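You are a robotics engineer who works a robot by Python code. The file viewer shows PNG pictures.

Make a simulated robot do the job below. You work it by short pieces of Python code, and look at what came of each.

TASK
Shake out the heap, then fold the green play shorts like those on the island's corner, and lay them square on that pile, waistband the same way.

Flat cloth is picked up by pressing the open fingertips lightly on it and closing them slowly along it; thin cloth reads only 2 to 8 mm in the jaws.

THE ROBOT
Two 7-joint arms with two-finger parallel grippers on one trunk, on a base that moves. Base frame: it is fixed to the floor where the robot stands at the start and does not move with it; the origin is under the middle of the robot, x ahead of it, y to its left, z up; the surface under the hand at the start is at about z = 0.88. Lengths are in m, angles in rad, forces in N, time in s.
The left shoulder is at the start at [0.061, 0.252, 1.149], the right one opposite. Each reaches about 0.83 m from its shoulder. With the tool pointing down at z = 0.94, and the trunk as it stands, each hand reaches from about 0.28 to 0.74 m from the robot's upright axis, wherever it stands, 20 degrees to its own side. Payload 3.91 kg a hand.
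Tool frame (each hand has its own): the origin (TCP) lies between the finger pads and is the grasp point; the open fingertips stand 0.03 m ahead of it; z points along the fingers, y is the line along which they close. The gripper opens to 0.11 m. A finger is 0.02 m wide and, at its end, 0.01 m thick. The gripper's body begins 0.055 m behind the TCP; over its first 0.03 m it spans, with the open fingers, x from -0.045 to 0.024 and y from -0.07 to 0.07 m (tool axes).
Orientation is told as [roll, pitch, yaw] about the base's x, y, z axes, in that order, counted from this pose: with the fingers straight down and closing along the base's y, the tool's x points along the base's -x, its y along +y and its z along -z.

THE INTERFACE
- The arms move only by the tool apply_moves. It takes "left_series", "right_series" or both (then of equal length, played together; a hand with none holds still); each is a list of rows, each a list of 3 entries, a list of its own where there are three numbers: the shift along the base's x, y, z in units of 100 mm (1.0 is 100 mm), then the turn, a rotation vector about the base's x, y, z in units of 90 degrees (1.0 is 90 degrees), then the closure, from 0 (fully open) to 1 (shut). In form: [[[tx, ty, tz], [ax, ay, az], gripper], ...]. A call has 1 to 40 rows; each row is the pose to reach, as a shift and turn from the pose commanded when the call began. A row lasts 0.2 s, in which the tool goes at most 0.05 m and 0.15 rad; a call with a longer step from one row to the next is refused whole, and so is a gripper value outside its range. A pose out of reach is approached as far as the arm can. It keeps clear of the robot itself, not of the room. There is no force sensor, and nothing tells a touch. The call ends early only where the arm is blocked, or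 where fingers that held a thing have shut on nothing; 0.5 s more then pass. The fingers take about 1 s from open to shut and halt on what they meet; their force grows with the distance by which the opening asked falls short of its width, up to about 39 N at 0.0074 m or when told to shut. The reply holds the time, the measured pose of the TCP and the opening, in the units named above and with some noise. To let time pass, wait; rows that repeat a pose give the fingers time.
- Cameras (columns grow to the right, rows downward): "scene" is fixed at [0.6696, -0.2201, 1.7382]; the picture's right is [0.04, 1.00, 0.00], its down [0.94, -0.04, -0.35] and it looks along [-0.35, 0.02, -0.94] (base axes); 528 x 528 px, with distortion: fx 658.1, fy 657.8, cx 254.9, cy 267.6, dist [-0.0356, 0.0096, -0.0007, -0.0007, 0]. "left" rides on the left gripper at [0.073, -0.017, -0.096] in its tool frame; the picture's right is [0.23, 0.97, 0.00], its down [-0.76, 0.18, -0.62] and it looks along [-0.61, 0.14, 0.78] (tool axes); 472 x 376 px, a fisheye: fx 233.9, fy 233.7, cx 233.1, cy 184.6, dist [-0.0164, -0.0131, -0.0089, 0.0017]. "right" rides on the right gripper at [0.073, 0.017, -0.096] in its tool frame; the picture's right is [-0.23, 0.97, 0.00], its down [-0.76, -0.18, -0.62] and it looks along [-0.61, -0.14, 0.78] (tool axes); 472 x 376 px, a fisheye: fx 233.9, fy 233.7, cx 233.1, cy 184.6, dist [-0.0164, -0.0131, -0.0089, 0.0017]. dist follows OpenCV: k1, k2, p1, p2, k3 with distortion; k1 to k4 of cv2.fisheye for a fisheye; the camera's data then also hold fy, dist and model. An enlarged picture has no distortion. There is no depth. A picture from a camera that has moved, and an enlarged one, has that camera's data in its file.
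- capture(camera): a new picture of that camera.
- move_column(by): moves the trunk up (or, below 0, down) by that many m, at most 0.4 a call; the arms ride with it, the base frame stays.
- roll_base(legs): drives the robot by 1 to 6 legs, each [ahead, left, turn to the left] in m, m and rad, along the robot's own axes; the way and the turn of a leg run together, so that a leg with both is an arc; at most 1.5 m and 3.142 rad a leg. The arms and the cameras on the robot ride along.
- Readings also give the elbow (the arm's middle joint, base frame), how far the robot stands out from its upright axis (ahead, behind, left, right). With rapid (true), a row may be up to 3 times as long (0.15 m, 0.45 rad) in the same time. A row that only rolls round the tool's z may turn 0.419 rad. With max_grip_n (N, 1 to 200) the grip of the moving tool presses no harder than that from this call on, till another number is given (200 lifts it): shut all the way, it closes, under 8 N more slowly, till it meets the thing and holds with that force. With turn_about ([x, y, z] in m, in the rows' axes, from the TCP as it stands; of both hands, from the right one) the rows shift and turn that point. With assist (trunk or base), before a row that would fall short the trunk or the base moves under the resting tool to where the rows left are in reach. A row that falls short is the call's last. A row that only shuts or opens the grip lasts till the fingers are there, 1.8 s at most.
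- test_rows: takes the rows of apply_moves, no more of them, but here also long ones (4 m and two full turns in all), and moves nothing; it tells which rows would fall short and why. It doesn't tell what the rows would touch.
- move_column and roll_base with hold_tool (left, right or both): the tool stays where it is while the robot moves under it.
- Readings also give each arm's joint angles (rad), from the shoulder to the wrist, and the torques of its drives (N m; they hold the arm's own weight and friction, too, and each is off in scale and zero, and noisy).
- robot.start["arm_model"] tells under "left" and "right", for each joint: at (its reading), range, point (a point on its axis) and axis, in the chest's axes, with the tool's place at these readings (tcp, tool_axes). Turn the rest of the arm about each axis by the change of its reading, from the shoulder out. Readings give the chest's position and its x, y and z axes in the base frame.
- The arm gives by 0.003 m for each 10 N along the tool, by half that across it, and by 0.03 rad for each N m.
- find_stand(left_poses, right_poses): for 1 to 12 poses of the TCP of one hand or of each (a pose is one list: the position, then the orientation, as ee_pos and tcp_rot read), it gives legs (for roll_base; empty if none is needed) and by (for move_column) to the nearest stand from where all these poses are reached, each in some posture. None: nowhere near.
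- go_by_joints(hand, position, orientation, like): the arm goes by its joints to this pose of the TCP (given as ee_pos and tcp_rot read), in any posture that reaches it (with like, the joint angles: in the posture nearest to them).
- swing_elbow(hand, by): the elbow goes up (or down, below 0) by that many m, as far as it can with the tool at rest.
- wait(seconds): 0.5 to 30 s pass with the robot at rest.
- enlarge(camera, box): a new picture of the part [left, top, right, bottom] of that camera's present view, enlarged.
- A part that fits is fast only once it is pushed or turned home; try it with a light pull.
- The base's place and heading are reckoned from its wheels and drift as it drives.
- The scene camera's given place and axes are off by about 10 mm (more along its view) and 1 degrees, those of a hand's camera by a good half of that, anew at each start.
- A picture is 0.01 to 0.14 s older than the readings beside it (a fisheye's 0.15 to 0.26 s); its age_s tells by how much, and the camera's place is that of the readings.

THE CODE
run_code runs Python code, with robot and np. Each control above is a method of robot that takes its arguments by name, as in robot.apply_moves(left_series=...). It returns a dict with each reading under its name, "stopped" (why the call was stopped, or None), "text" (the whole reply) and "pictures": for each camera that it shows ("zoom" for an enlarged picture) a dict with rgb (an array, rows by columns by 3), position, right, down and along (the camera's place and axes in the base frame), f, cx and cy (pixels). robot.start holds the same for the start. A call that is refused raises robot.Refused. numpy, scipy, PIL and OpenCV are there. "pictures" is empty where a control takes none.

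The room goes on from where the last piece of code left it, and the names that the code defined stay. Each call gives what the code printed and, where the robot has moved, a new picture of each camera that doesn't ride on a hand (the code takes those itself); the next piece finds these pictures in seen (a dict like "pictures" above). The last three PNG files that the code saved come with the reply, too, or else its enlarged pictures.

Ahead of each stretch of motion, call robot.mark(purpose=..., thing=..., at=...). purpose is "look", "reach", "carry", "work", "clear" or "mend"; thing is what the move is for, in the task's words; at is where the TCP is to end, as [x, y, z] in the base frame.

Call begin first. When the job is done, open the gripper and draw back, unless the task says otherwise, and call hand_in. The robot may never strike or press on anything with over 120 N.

Request:
begin()

```text
The code runs in /workdir/runs/start0.
t: 0.0
left_ee_pos: [0.3607, -0.0444, 1.2381]
left_tcp_rot: [0.0, -0.003, -0.005]
left_gripper_width: 0.11
left_joint angles: [2.679, 0.094, -1.461, 1.52, 2.227, -1.745, 1.518]
left_joint torques: [13.92, 2.41, 7.14, -3.74, 0.1, 0.01, -0.18]
left_elbow: [0.3228, 0.253, 1.357]
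right_ee_pos: [0.3412, -0.4065, 1.1768]
right_tcp_rot: [0.005, 0.007, -0.006]
right_gripper_width: 0.11
right_joint angles: [0.546, 2.025, 0.323, 2.033, -0.962, 1.717, -2.576]
right_joint torques: [6.47, 10.11, 5.3, -5.13, 0.12, -0.18, -0.04]
right_elbow: [0.074, -0.5472, 1.306]
trunk travel left (down, up): [-0.412, 0.103]
robot x, y, heading: [0.0009, -0.001, -0.0]
stands out: [0.42, 0.29, 0.32, 0.63]
chest position: [0.0428, 0.0, 1.1577]
chest axes: [[0.9017, 0.0, -0.4323], [0.0, 1.0, 0.0], [0.4323, 0.0, 0.9017]]
at 0 s; pictures: scene
```

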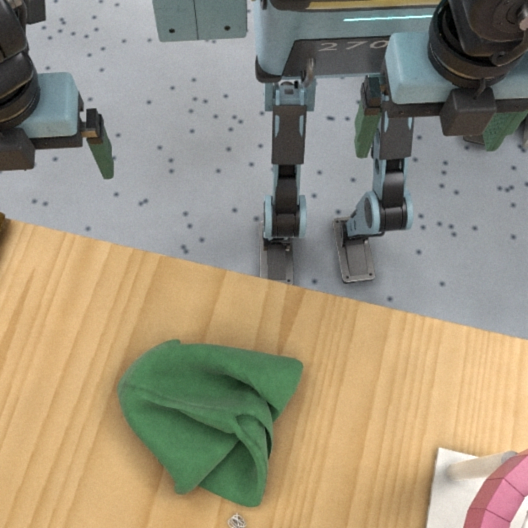

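```python
from PIL import Image
import cv2, json
print({k:(v if k not in('pictures',) else None) for k,v in robot.start.items()})
def save(p,name,scale=1):
    im=Image.fromarray(p['rgb'])
    if scale!=1: im=im.resize((int(im.width*scale),int(im.height*scale)),Image.LANCZOS)
    im.save(name)
P={}
for c in ['scene','left','right']:
    r=robot.capture(camera=c)
    P[c]=r['pictures'][c]
    print(c,{k:v for k,v in P[c].items() if k!='rgb'})
    save(P[c],c+'.png',2)
```

```text
{'stopped': None, 'text': 't: 0.0\nleft_ee_pos: [0.3607, -0.0444, 1.2381]\nleft_tcp_rot: [0.0, -0.003, -0.005]\nleft_gripper_width: 0.11\nleft_joint angles: [2.679, 0.094, -1.461, 1.52, 2.227, -1.745, 1.518]\nleft_joint torques: [13.92, 2.41, 7.14, -3.74, 0.1, 0.01, -0.18]\nleft_elbow: [0.3228, 0.253, 1.357]\nright_ee_pos: [0.3412, -0.4065, 1.1768]\nright_tcp_rot: [0.005, 0.007, -0.006]\nright_gripper_width: 0.11\nright_joint angles: [0.546, 2.025, 0.323, 2.033, -0.962, 1.717, -2.576]\nright_joint torques: [6.47, 10.11, 5.3, -5.13, 0.12, -0.18, -0.04]\nright_elbow: [0.074, -0.5472, 1.306]\ntrunk travel left (down, up): [-0.412, 0.103]\nrobot x, y, heading: [0.0009, -0.001, -0.0]\nstands out: [0.42, 0.29, 0.32, 0.63]\nchest position: [0.0428, 0.0, 1.1577]\nchest axes: [[0.9017, 0.0, -0.4323], [0.0, 1.0, 0.0], [0.4323, 0.0, 0.9017]]', 't': 0.0, 'left_ee_pos': [0.3607, -0.0444, 1.2381], 'left_tcp_rot': [0.0, -0.003, -0.005], 'left_gripper_width': 0.11, 'left_joint angles': [2.679, 0.094, -1.461, 1.52, 2.227, -1.745, 1.518], 'left_joint torques': [13.92, 2.41, 7.14, -3.74, 0.1, 0.01, -0.18], 'left_elbow': [0.3228, 0.253, 1.357], 'right_ee_pos': [0.3412, -0.4065, 1.1768], 'right_tcp_rot': [0.005, 0.007, -0.006], 'right_gripper_width': 0.11, 'right_joint angles': [0.546, 2.025, 0.323, 2.033, -0.962, 1.717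, -2.576], 'right_joint torques': [6.47, 10.11, 5.3, -5.13, 0.12, -0.18, -0.04], 'right_elbow': [0.074, -0.5472, 1.306], 'trunk travel left (down, up)': [-0.412, 0.103], 'robot x, y, heading': [0.0009, -0.001, -0.0], 'stands out': [0.42, 0.29, 0.32, 0.63], 'chest position': [0.0428, 0.0, 1.1577], 'chest axes': [[0.9017, 0.0, -0.4323], [0.0, 1.0, 0.0], [0.4323, 0.0, 0.9017]], 'pictures': None, 'arm_model': {'left': {'at': [2.67908, 0.09355, -1.46154, 1.52036, 2.22739, -1.74568, 1.51896], 'range': [[-1.15192, 2.96706], [-0.40143, 2.56563], [-2.56563, 2.56563], [0.03491, 2.51327], [-2.86234, 2.86234], [-2.00713, 2.00713], [-3.00197, 3.00197]], 'point': [[0.02, 0.182, 0.0], [0.02, 0.252, 0.0], [0.0644, 0.2613, 0.089], [0.1662, 0.2534, 0.3005], [0.1763, 0.161, 0.3443], [0.1692, -0.0445, 0.3812], [0.1931, -0.0445, 0.3316]], 'axis': [[0.0, -1.0, 0.0], [-0.8949, 0.0, 0.4463], [-0.4443, -0.0934, -0.891], [0.8941, -0.1086, -0.4345], [0.0338, 0.9837, -0.1765], [-0.8995, -0.047, -0.4343], [-0.4348, -0.0003, 0.9005]], 'slides': [False, False, False, False, False, False, False], 'tcp': [0.2518, -0.0445, 0.2101], 'tool_axes': [[-0.9005, 0.0047, -0.4347], [0.0041, 1.0, 0.0023], [0.4348, 0.0003, -0.9005]]}, 'right': {'at': [0.54664, 2.02545, 0.32323, 2.03313, -0.9622, 1.7181, -2.57576], 'range': [[-1.15192, 2.96706], [-0.40143, 2.56563], [-2.56563, 2.56563], [0.03491, 2.51327], [-2.86234, 2.86234], [-2.00713, 2.00713], [-3.00197, 3.00197]], 'point': [[0.02, -0.182, 0.0], [0.02, -0.252, 0.0], [-0.0028, -0.3417, 0.0375], [-0.0361, -0.5468, 0.1469], [0.0348, -0.5174, 0.2152], [0.1798, -0.4076, 0.318], [0.2033, -0.4074, 0.2683]], 'axis': [[0.0, -1.0, 0.0], [-0.8542, 0.0, -0.5199], [-0.2283, -0.8984, 0.3751], [-0.7142, 0.4164, 0.5626], [0.694, 0.5256, 0.4921], [-0.4829, 0.8467, -0.2234], [0.4264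, 0.0046, -0.9045]], 'slides': [False, False, False, False, False, False, False], 'tcp': [0.2608, -0.4067, 0.1462], 'tool_axes': [[-0.9045, 0.0048, -0.4264], [0.0024, 1.0, 0.0062], [0.4264, 0.0046, -0.9045]]}}}
scene {'position': array([ 0.6696, -0.2201,  1.7382]), 'right': array([0.0438, 0.999 , 0.    ]), 'down': array([ 0.9369, -0.0411, -0.3472]), 'along': array([-0.3468,  0.0152, -0.9378]), 'f': 658.1, 'cx': 254.9, 'cy': 267.6, 'fy': 657.8, 'dist': array([-0.0356,  0.0096, -0.0007, -0.0007,  0.    ]), 'model': 'radial', 'age_s': 0.057}
left {'position': array([ 0.2871, -0.0597,  1.3339]), 'right': array([-0.2223,  0.975 , -0.0011]), 'down': array([0.7614, 0.1743, 0.6244]), 'along': array([ 0.609 ,  0.138 , -0.7811]), 'f': 233.9, 'cx': 233.1, 'cy': 184.6, 'fy': 233.7, 'dist': array([-0.0164, -0.0131, -0.0089,  0.0017]), 'model': 'fisheye', 'age_s': 0.238}
right {'position': array([ 0.2694, -0.3894,  1.2732]), 'right': array([0.2322, 0.9726, 0.0017]), 'down': array([ 0.7654, -0.1839,  0.6167]), 'along': array([ 0.6002, -0.1419, -0.7872]), 'f': 233.9, 'cx': 233.1, 'cy': 184.6, 'fy': 233.7, 'dist': array([-0.0164, -0.0131, -0.0089,  0.0017]), 'model': 'fisheye', 'age_s': 0.212}
at 0 s; pictures: scene.png, left.png, right.png
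```

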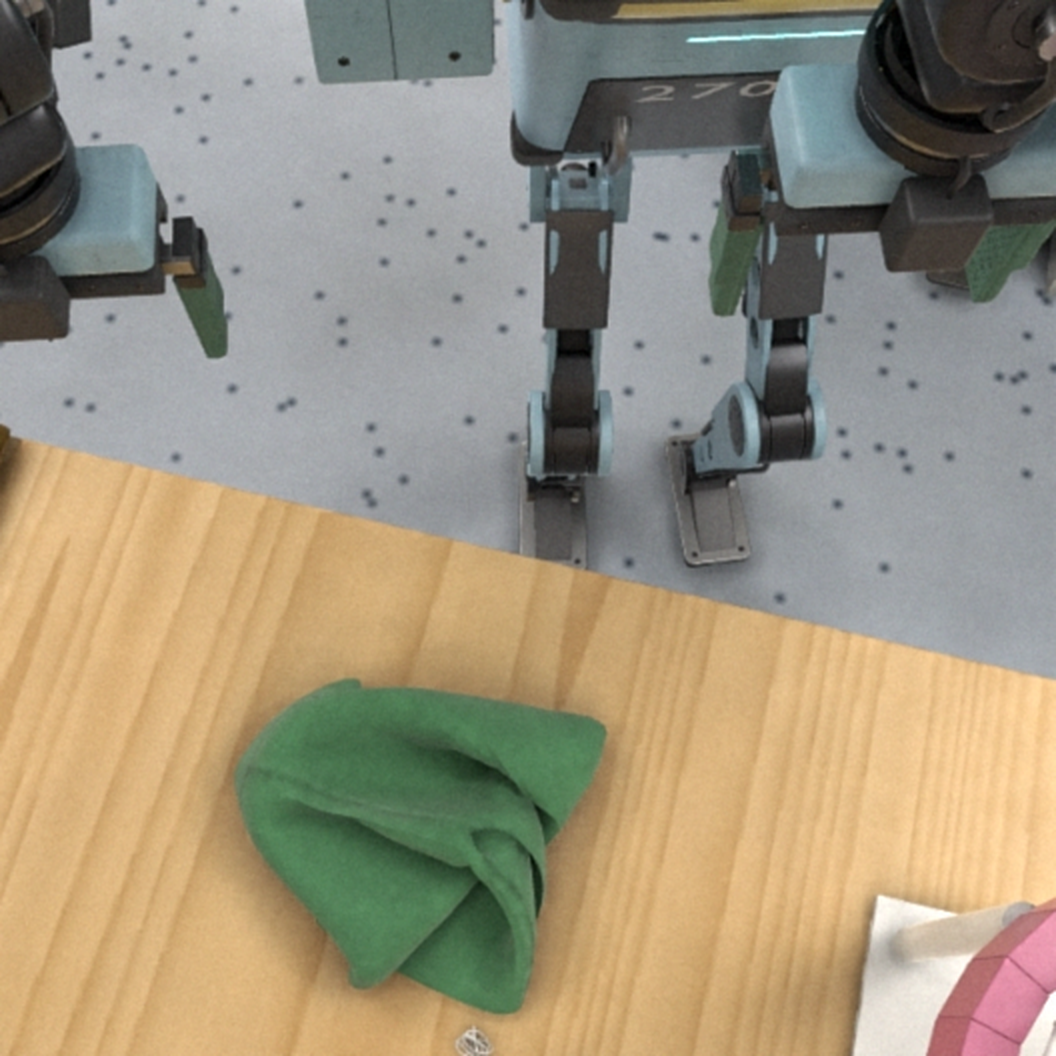

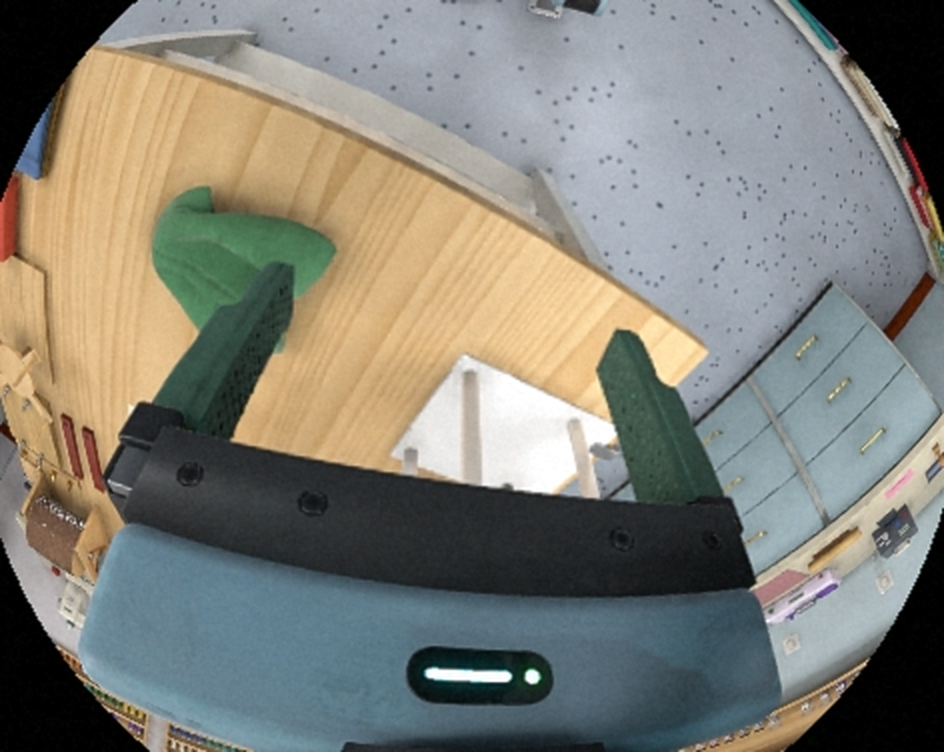

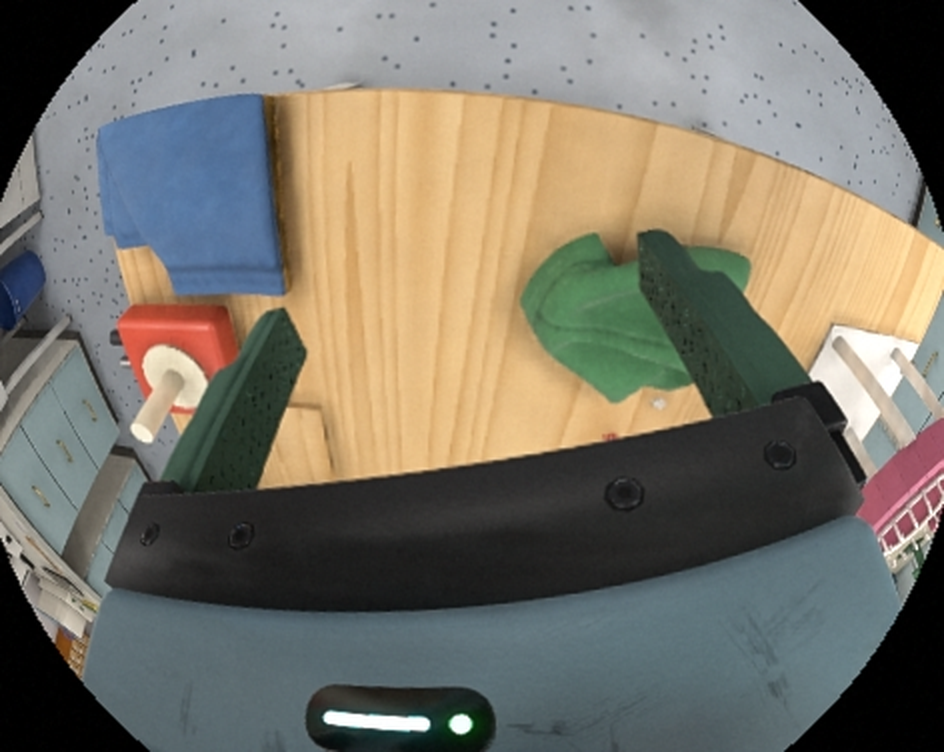

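```python
def proj(p,X):
    X=np.asarray(X,float); d=X-p['position']
    x=d@p['right']; y=d@p['down']; z=d@p['along']
    m=p.get('model'); k=p.get('dist'); fy=p.get('fy',p['f'])
    if m=='fisheye':
        r=np.hypot(x,y); th=np.arctan2(r,z)
        td=th*(1+k[0]*th**2+k[1]*th**4+k[2]*th**6+k[3]*th**8)
        s=td/np.maximum(r,1e-9)
        u=p['f']*x*s+p['cx']; v=fy*y*s+p['cy']
        u=np.where(th>1.45,-1e4,u)
    else:
        a=x/z;b=y/z
        if k is not None and m=='radial':
            r2=a*a+b*b; rad=1+k[0]*r2+k[1]*r2**2+k[4]*r2**3
            a,b=a*rad+2*k[2]*a*b+k[3]*(r2+2*a*a), b*rad+k[2]*(r2+2*b*b)+2*k[3]*a*b
        u=p['f']*a+p['cx']; v=fy*b+p['cy']
        u=np.where(z<=0,-1e4,u)
    return np.stack([u,v],-1)
def ray(p,u,v):
    m=p.get('model'); fy=p.get('fy',p['f'])
    K=np.array([[p['f'],0,p['cx']],[0,fy,p['cy']],[0,0,1.]])
    pt=np.array([[[u,v]]],float)
    if m=='fisheye': a,b=cv2.fisheye.undistortPoints(pt,K,np.array(p['dist'],float))[0,0]
    elif m=='radial': a,b=cv2.undistortPoints(pt,K,np.array(p['dist'],float))[0,0]
    else: a,b=(u-p['cx'])/p['f'],(v-p['cy'])/fy
    d=a*p['right']+b*p['down']+p['along']; return d/np.linalg.norm(d)
def hit(p,u,v,z=0.88):
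    d=ray(p,u,v); t=(z-p['position'][2])/d[2]; return p['position']+t*d
def tri(obs):
    A=np.zeros((3,3));b=np.zeros(3)
    for p,u,v in obs:
        d=ray(p,u,v);M=np.eye(3)-np.outer(d,d);A+=M;b+=M@p['position']
    X=np.linalg.solve(A,b)
    return X,[np.round(proj(p,X)-[u,v],1) for p,u,v in obs]
from PIL import ImageDraw
def ortho(p,x0,x1,y0,y1,z=0.88,res=1000,name=None,grid=0.05,pts=None):
    # picture: right = +y, down = +x (like scene)
    xs=np.arange(x0,x1,1/res); ys=np.arange(y0,y1,1/res)
    Y,X=np.meshgrid(ys,xs)
    uv=proj(p,np.stack([X,Y,np.full_like(X,z)],-1)).astype(np.float32)
    img=cv2.remap(p['rgb'],uv[...,0],uv[...,1],cv2.INTER_CUBIC)
    im=Image.fromarray(img)
    if grid:
        d=ImageDraw.Draw(im)
        for x in np.arange(np.ceil(x0/grid-1e-6)*grid,x1,grid):
            for y in np.arange(np.ceil(y0/grid-1e-6)*grid,y1,grid):
                c=((y-y0)*res,(x-x0)*res); d.line([c[0]-3,c[1],c[0]+3,c[1]],fill=(255,0,0)); d.line([c[0],c[1]-3,c[0],c[1]+3],fill=(255,0,0))
            d.text((0,(x-x0)*res),'%.2f'%x,fill=(255,0,255))
        for y in np.arange(np.ceil(y0/grid-1e-6)*grid,y1,grid): d.text(((y-y0)*res,0),'%.2f'%y,fill=(255,0,255))
        if pts is not None:
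            for q in pts:
                c=((q[1]-y0)*res,(q[0]-x0)*res); d.ellipse([c[0]-4,c[1]-4,c[0]+4,c[1]+4],outline=(255,255,0))
    if name: im.save(name)
    return im
P0=dict(P)
ortho(P['right'],0.15,0.95,-0.9,0.3,name='o_r.png',res=900)
ortho(P['left'],0.15,0.95,-0.9,0.5,name='o_l.png',res=800)
ortho(P['scene'],0.15,0.95,-0.9,0.3,name='o_s.png',res=900)
```

```text
at 0 s; pictures: o_r.png, o_l.png, o_s.png
```

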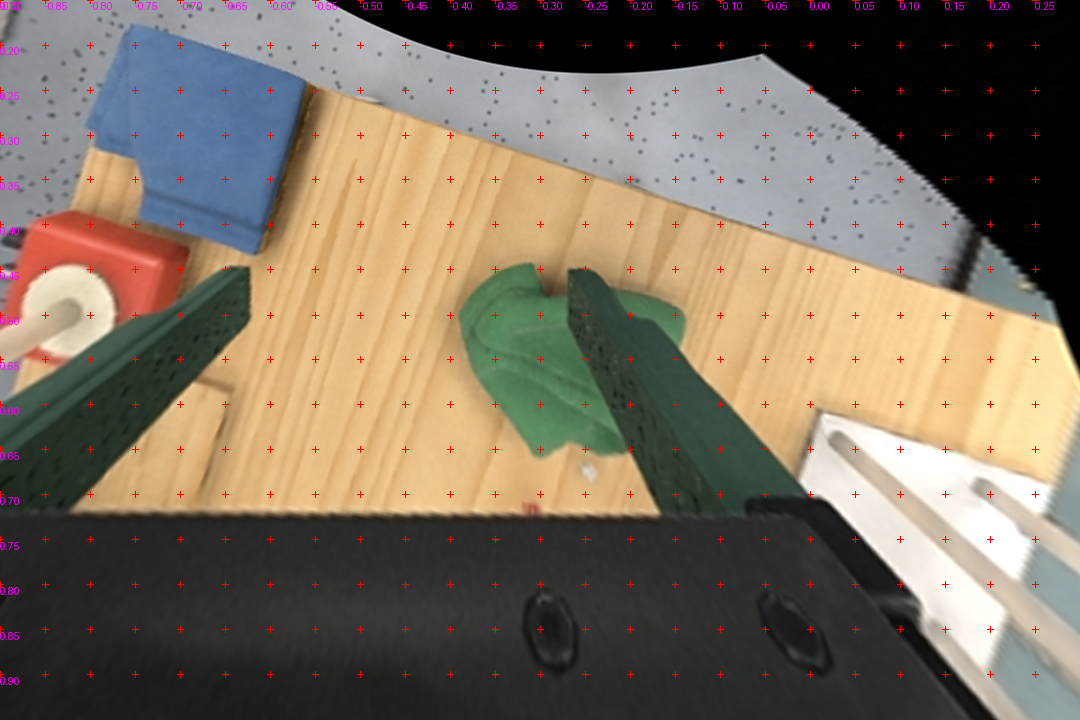

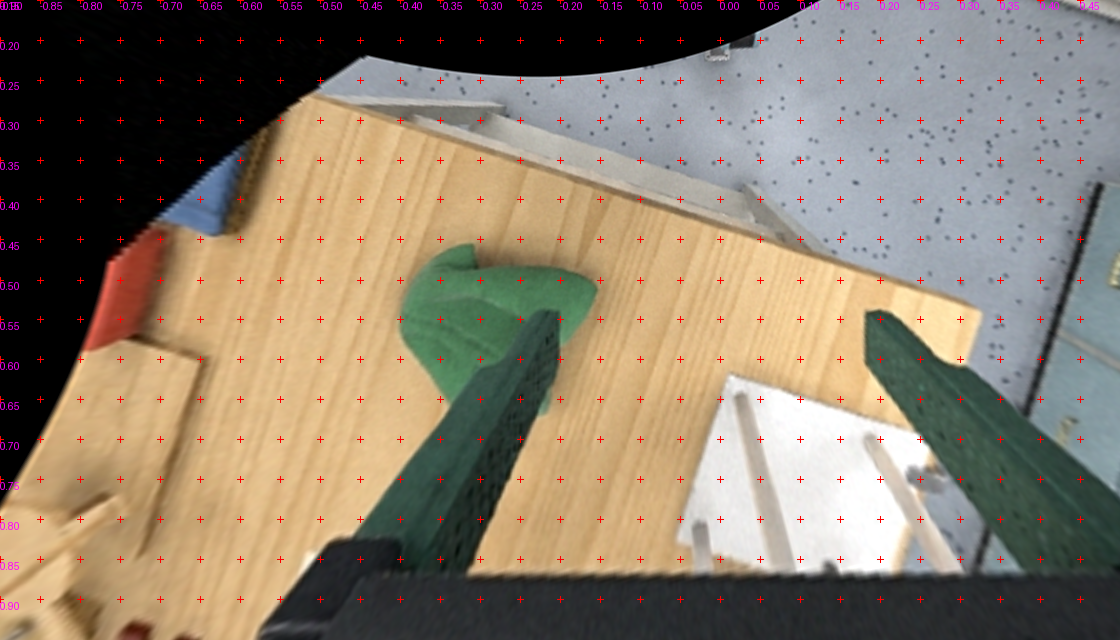

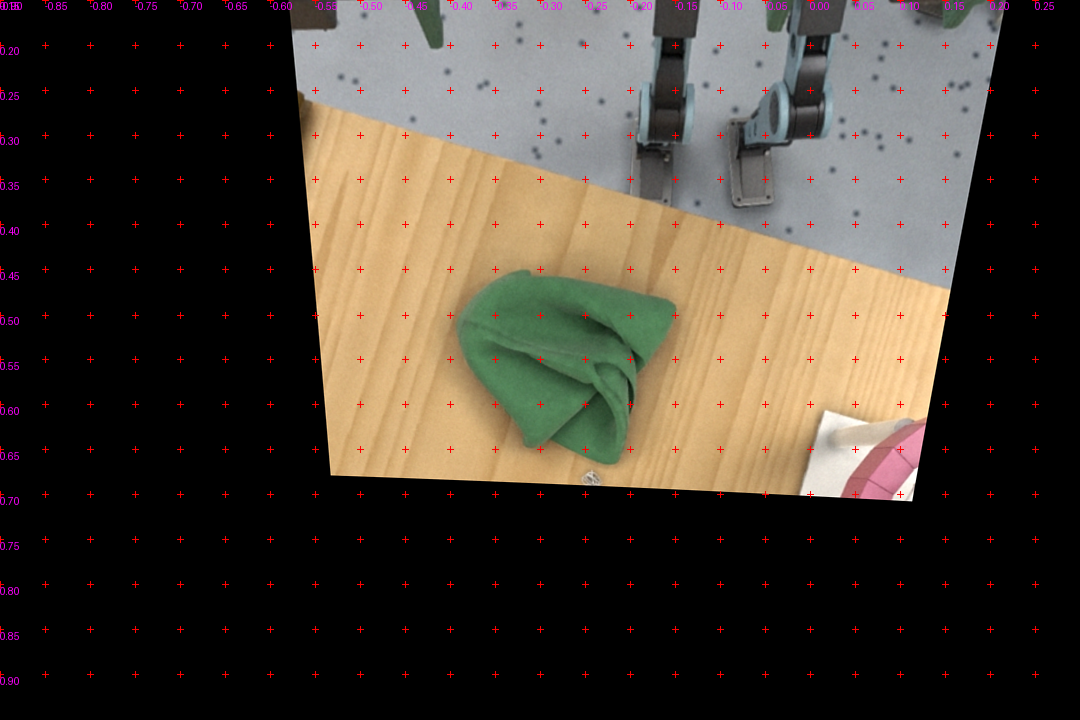

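```python
r=robot.enlarge(camera='right',box=[35,35,165,165]); Z1=r['pictures']['zoom']; print(Z1['rgb'].shape,{k:v for k,v in Z1.items() if k!='rgb'}); save(Z1,'z1.png',2)
r=robot.enlarge(camera='scene',box=[100,310,320,528]); Z2=r['pictures']['zoom']; save(Z2,'z2.png',2)
r=robot.enlarge(camera='left',box=[0,20,180,200]); Z3=r['pictures']['zoom']; save(Z3,'z3.png',2)
```

```text
(472, 472, 3) {'position': array([ 0.2694, -0.3894,  1.2732]), 'right': array([0.2322, 0.9726, 0.0017]), 'down': array([ 0.7654, -0.1839,  0.6167]), 'along': array([ 0.6002, -0.1419, -0.7872]), 'f': 229.4, 'cx': 491.8, 'cy': 491.8, 'age_s': 0.212}
at 0 s; pictures: z1.png, z2.png, z3.png
```

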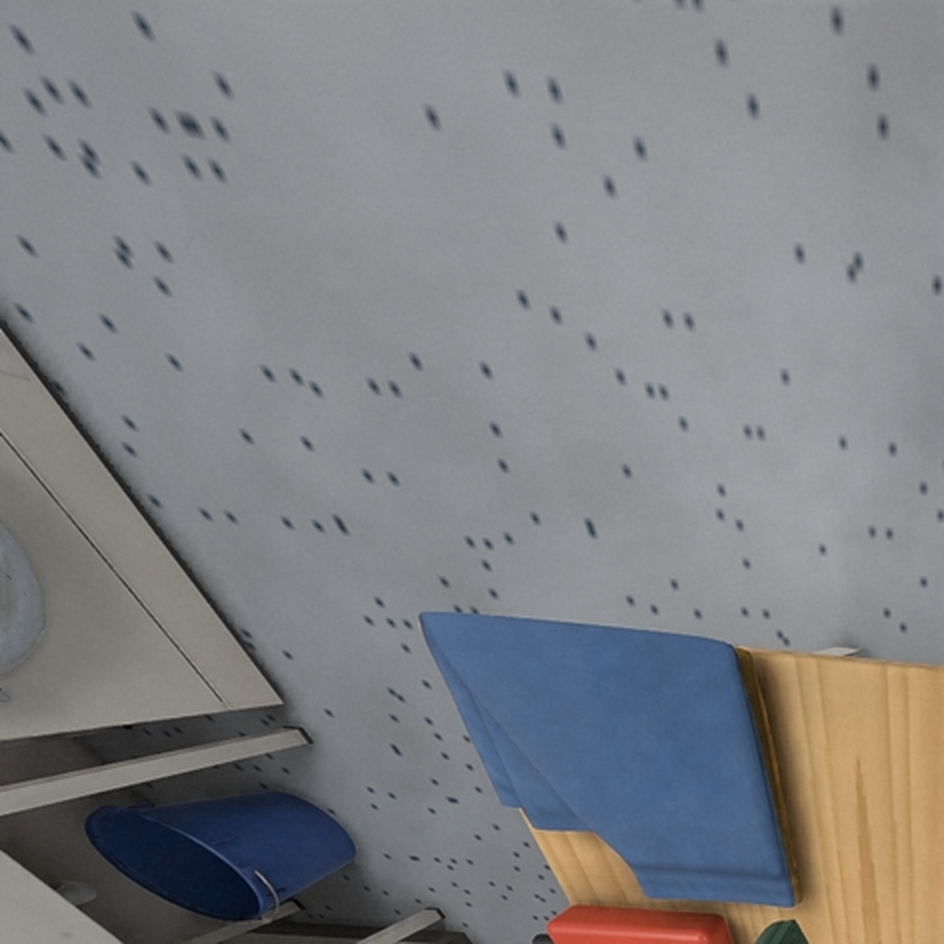

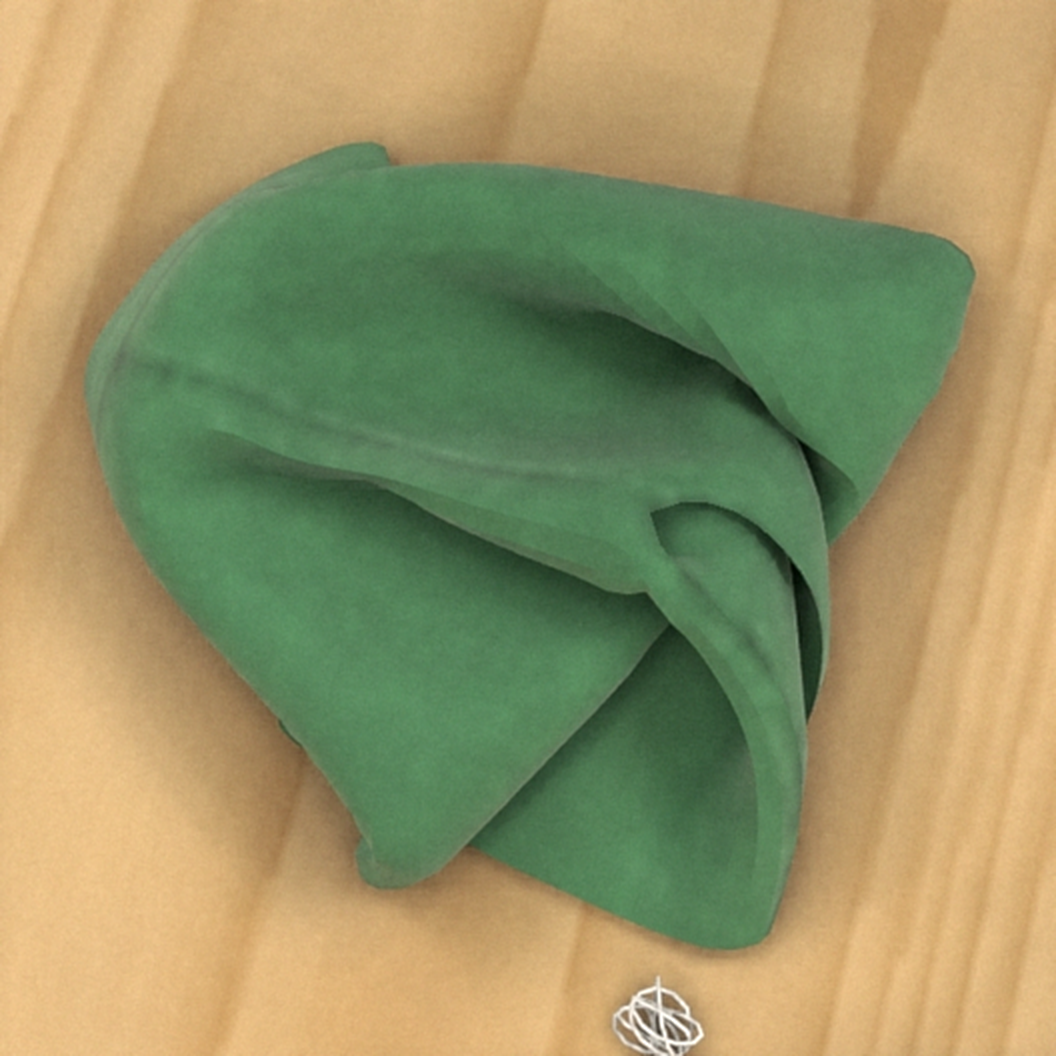

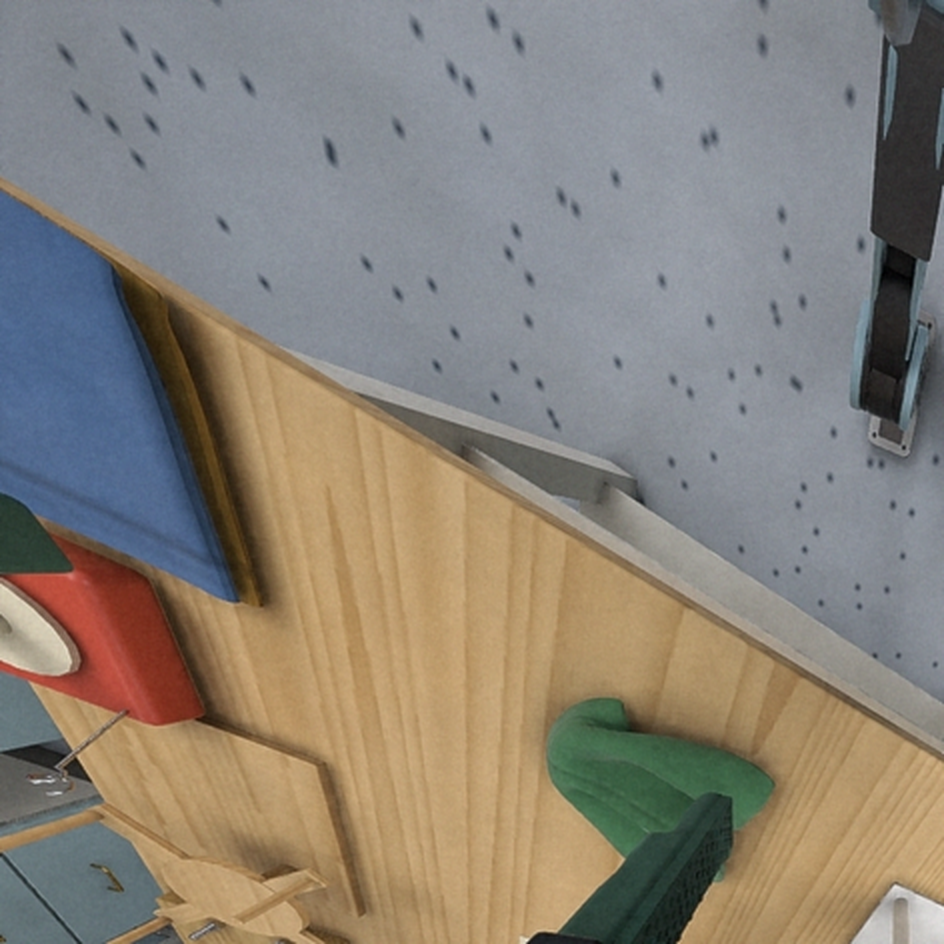

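```python
r=robot.enlarge(camera='right',box=[45,40,150,155]); Z1=r['pictures']['zoom']; print(Z1['rgb'].shape,{k:v for k,v in Z1.items() if k!='rgb'}); save(Z1,'z1.png',2)
r=robot.enlarge(camera='right',box=[65,65,150,152]); Z1b=r['pictures']['zoom']; save(Z1b,'z2.png',2)
ortho(Z1,0.15,0.47,-0.85,-0.5,z=0.9,res=3000,name='o1.png')
```

```text
(472, 472, 3) {'position': array([ 0.2694, -0.3894,  1.2732]), 'right': array([0.2322, 0.9726, 0.0017]), 'down': array([ 0.7654, -0.1839,  0.6167]), 'along': array([ 0.6002, -0.1419, -0.7872]), 'f': 449.7, 'cx': 640.1, 'cy': 512.2, 'age_s': 0.212}
at 0 s; pictures: z1.png, z2.png, o1.png
```

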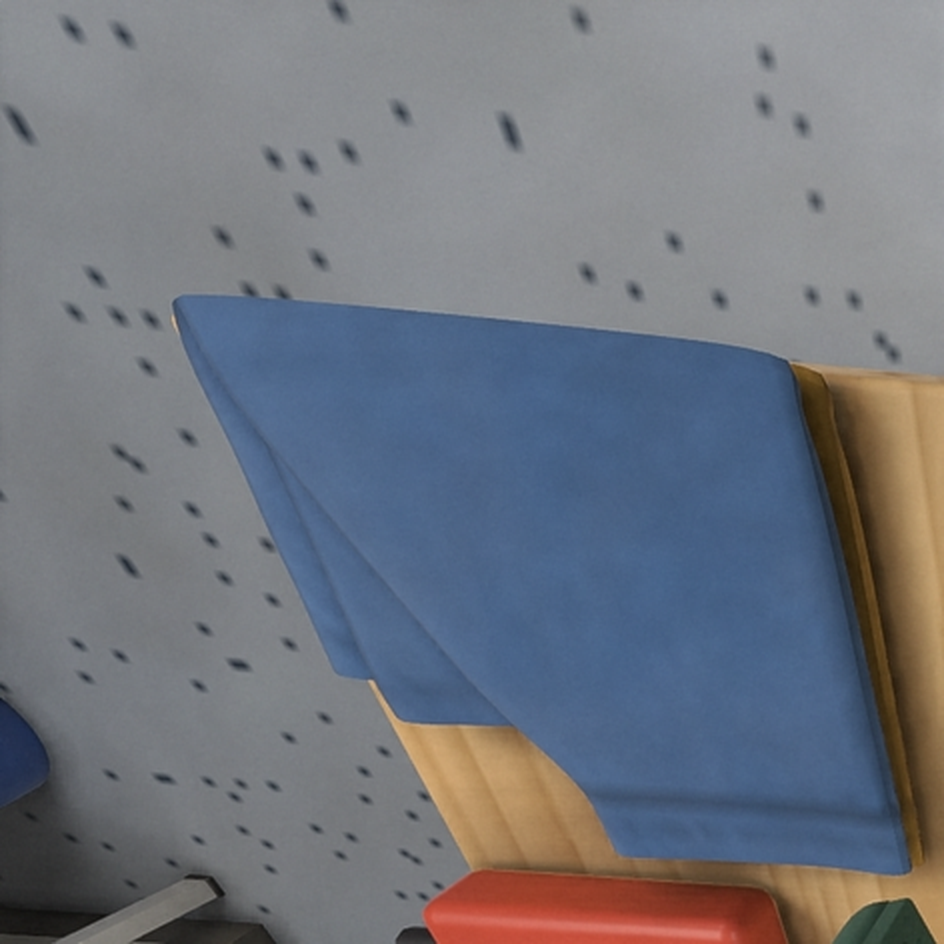

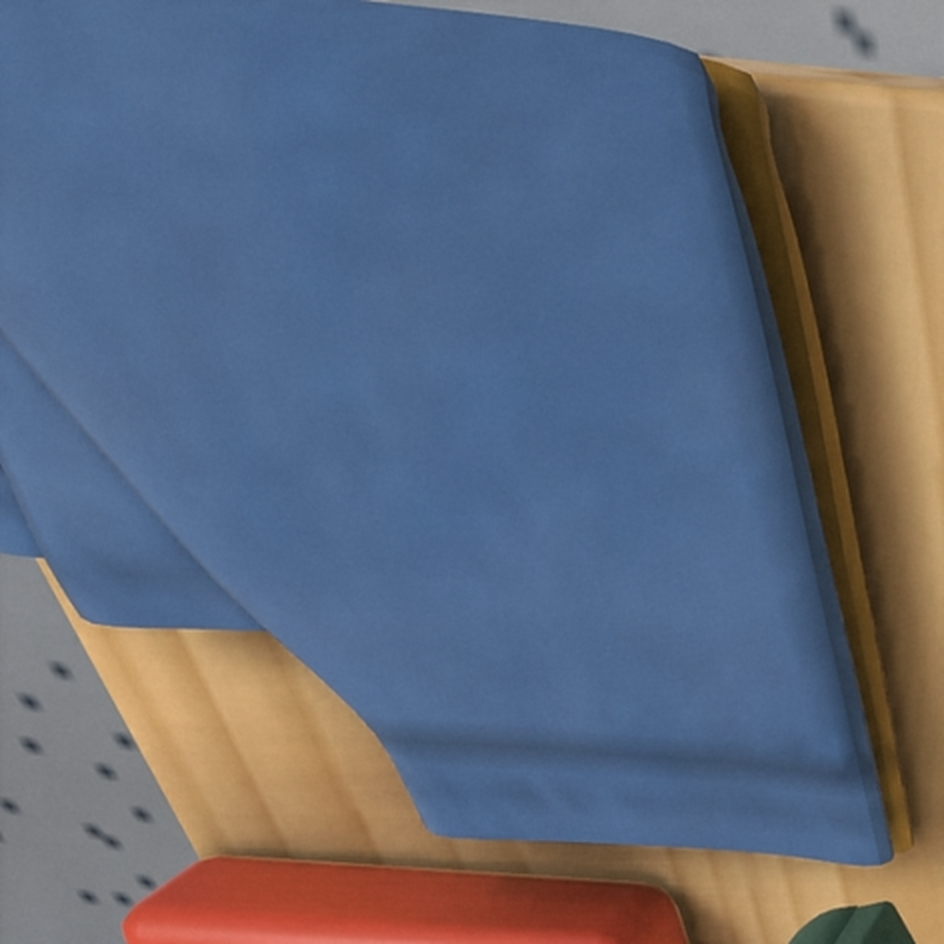

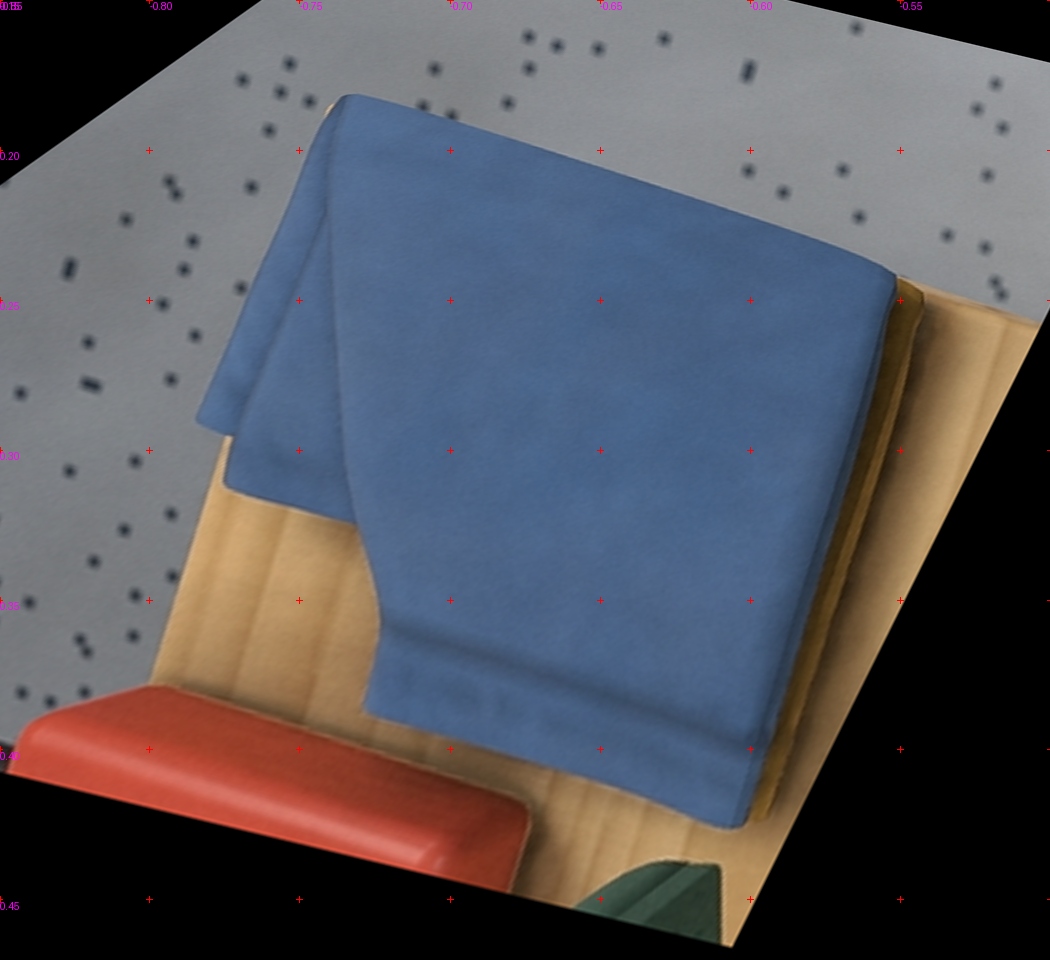

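```python
r=robot.enlarge(camera='right',box=[252,100,382,230]); ZR=r['pictures']['zoom']; save(ZR,'z1.png',2)
r=robot.enlarge(camera='left',box=[68,82,174,188]); ZL=r['pictures']['zoom']; save(ZL,'z2.png',2)
r=robot.enlarge(camera='left',box=[0,130,130,290]); Z3=r['pictures']['zoom']; save(Z3,'z3.png',2)
for uv in [(277,283),(355,280),(200,38)]: print(hit(P0['scene'],*uv,z=0.0))
```

```text
[ 0.07535142 -0.13228059  0.        ]
[0.07612227 0.0864653  0.        ]
[-0.7757333  -0.33504383  0.        ]
at 0 s; pictures: z1.png, z2.png, z3.png
```

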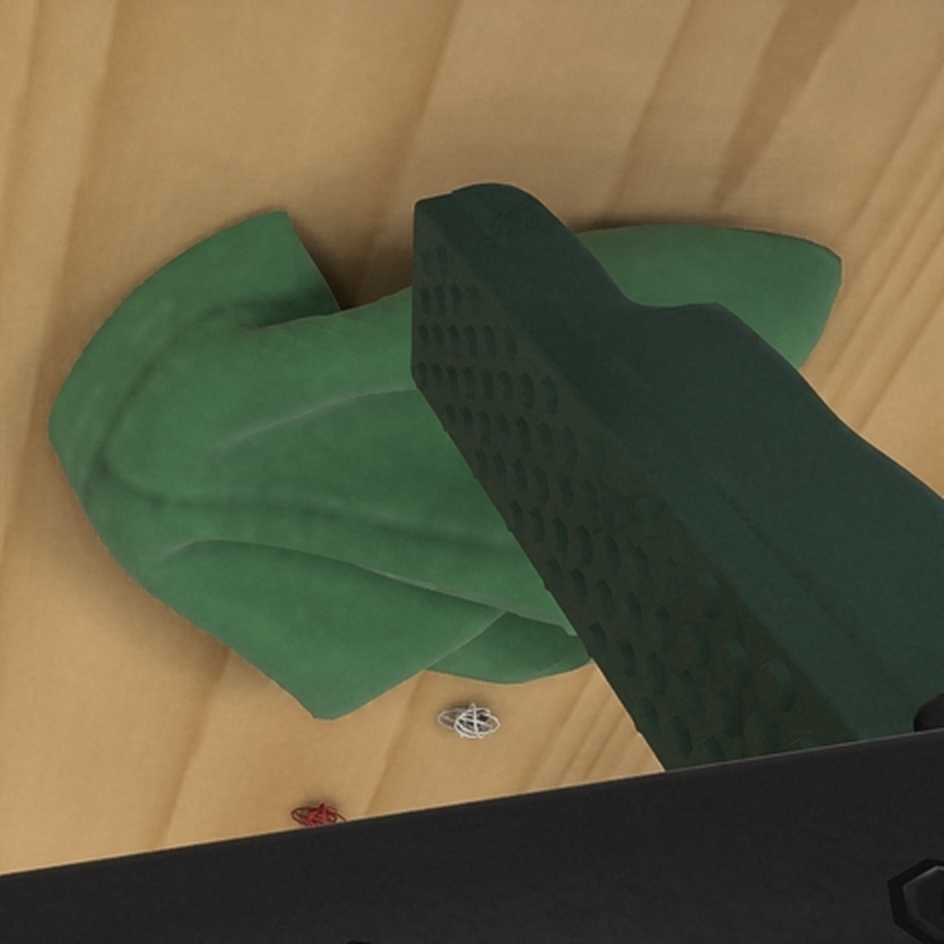

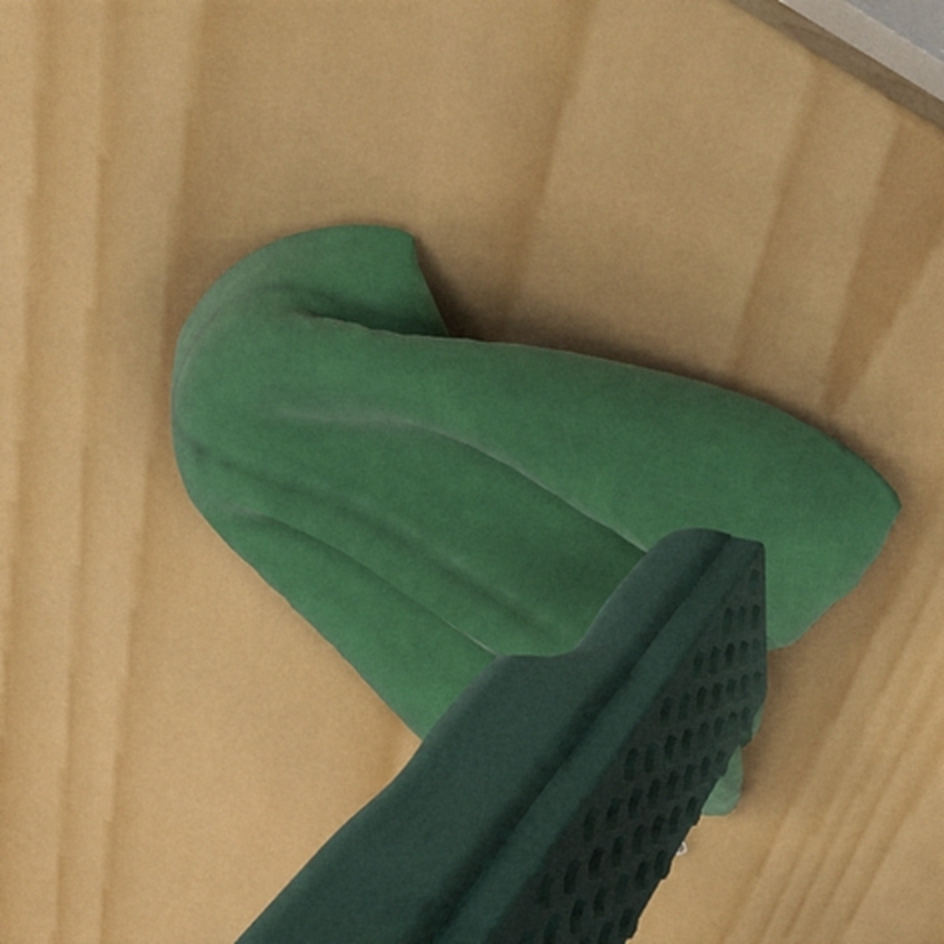

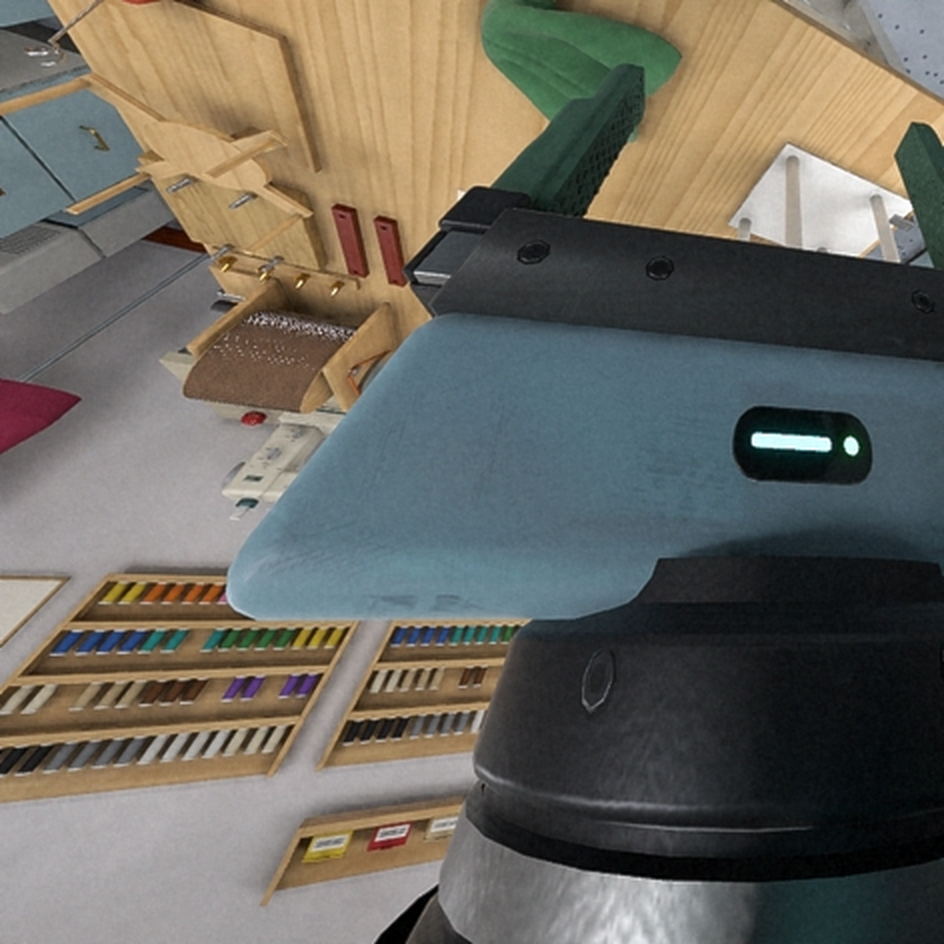

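```python
def T(*o): 
    X,e=tri([(p,u/2,v/2) for p,u,v in o]); return np.round(X,4),e
print('A',T((Z2,380,146),(ZR,285,211),(ZL,413,235)))
print('junction',T((Z2,130,360),(ZR,105,475),(ZL,185,445)))
print('lefttip',T((Z2,974,270),(ZR,842,262),(ZL,901,505)))
print('white',T((Z2,660,1020),(ZR,470,720)))
print('fartip',T((Z2,380,880),(ZR,325,717)))
print('whitebase corner',T((P0['scene'],878,896),(P0['right'],834,325),(P0['left'],464,353)))
print('red ball',hit(ZR,318/2,817/2,0.885))
for p,u,v in [(P0['scene'],20,438),(P0['scene'],500,550),(P0['scene'],1050,678),(P0['right'],290,93),(P0['right'],500,94),(P0['right'],800,166),(P0['right'],940,232),(P0['left'],707,352)]:
    print(hit(p,u/2,v/2,0.88))
```

```text
A (array([ 0.4506, -0.3087,  0.8774]), [array([7.1, 0.6]), array([-3. ,  9.7]), array([-3. , -9.9])])
junction (array([ 0.5164, -0.3736,  0.9096]), [array([3.3, 5.6]), array([ 3.7, 13.2]), array([ -4.5, -18.5])])
lefttip (array([ 0.4972, -0.1484,  0.8976]), [array([3. , 0.7]), array([-0.8,  9.8]), array([ 0. , -9.2])])
white (array([ 0.6827, -0.2424,  0.8724]), [array([-0.6,  0.4]), array([ 0.3, -0.2])])
fartip (array([ 0.6451, -0.3087,  0.8957]), [array([ 5.4, -1.9]), array([-3.5,  1.6])])
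whitebase corner (array([0.608 , 0.0125, 0.8866]), [array([-1.8,  0.8]), array([0.5, 1.2]), array([ 0.9, -1.3])])
red ball [ 0.71257922 -0.30857644  0.885     ]
[ 0.26255866 -0.55416152  0.88      ]
[ 0.36286073 -0.21344784  0.88      ]
[0.47068736 0.15254174 0.88      ]
[ 0.24982765 -0.5351748   0.88      ]
[ 0.30271767 -0.3687885   0.88      ]
[ 0.39568282 -0.07535393  0.88      ]
[0.48467378 0.2572318  0.88      ]
[0.5409127  0.32626624 0.88      ]
at 0 s; pictures: none, as the robot has not moved
```

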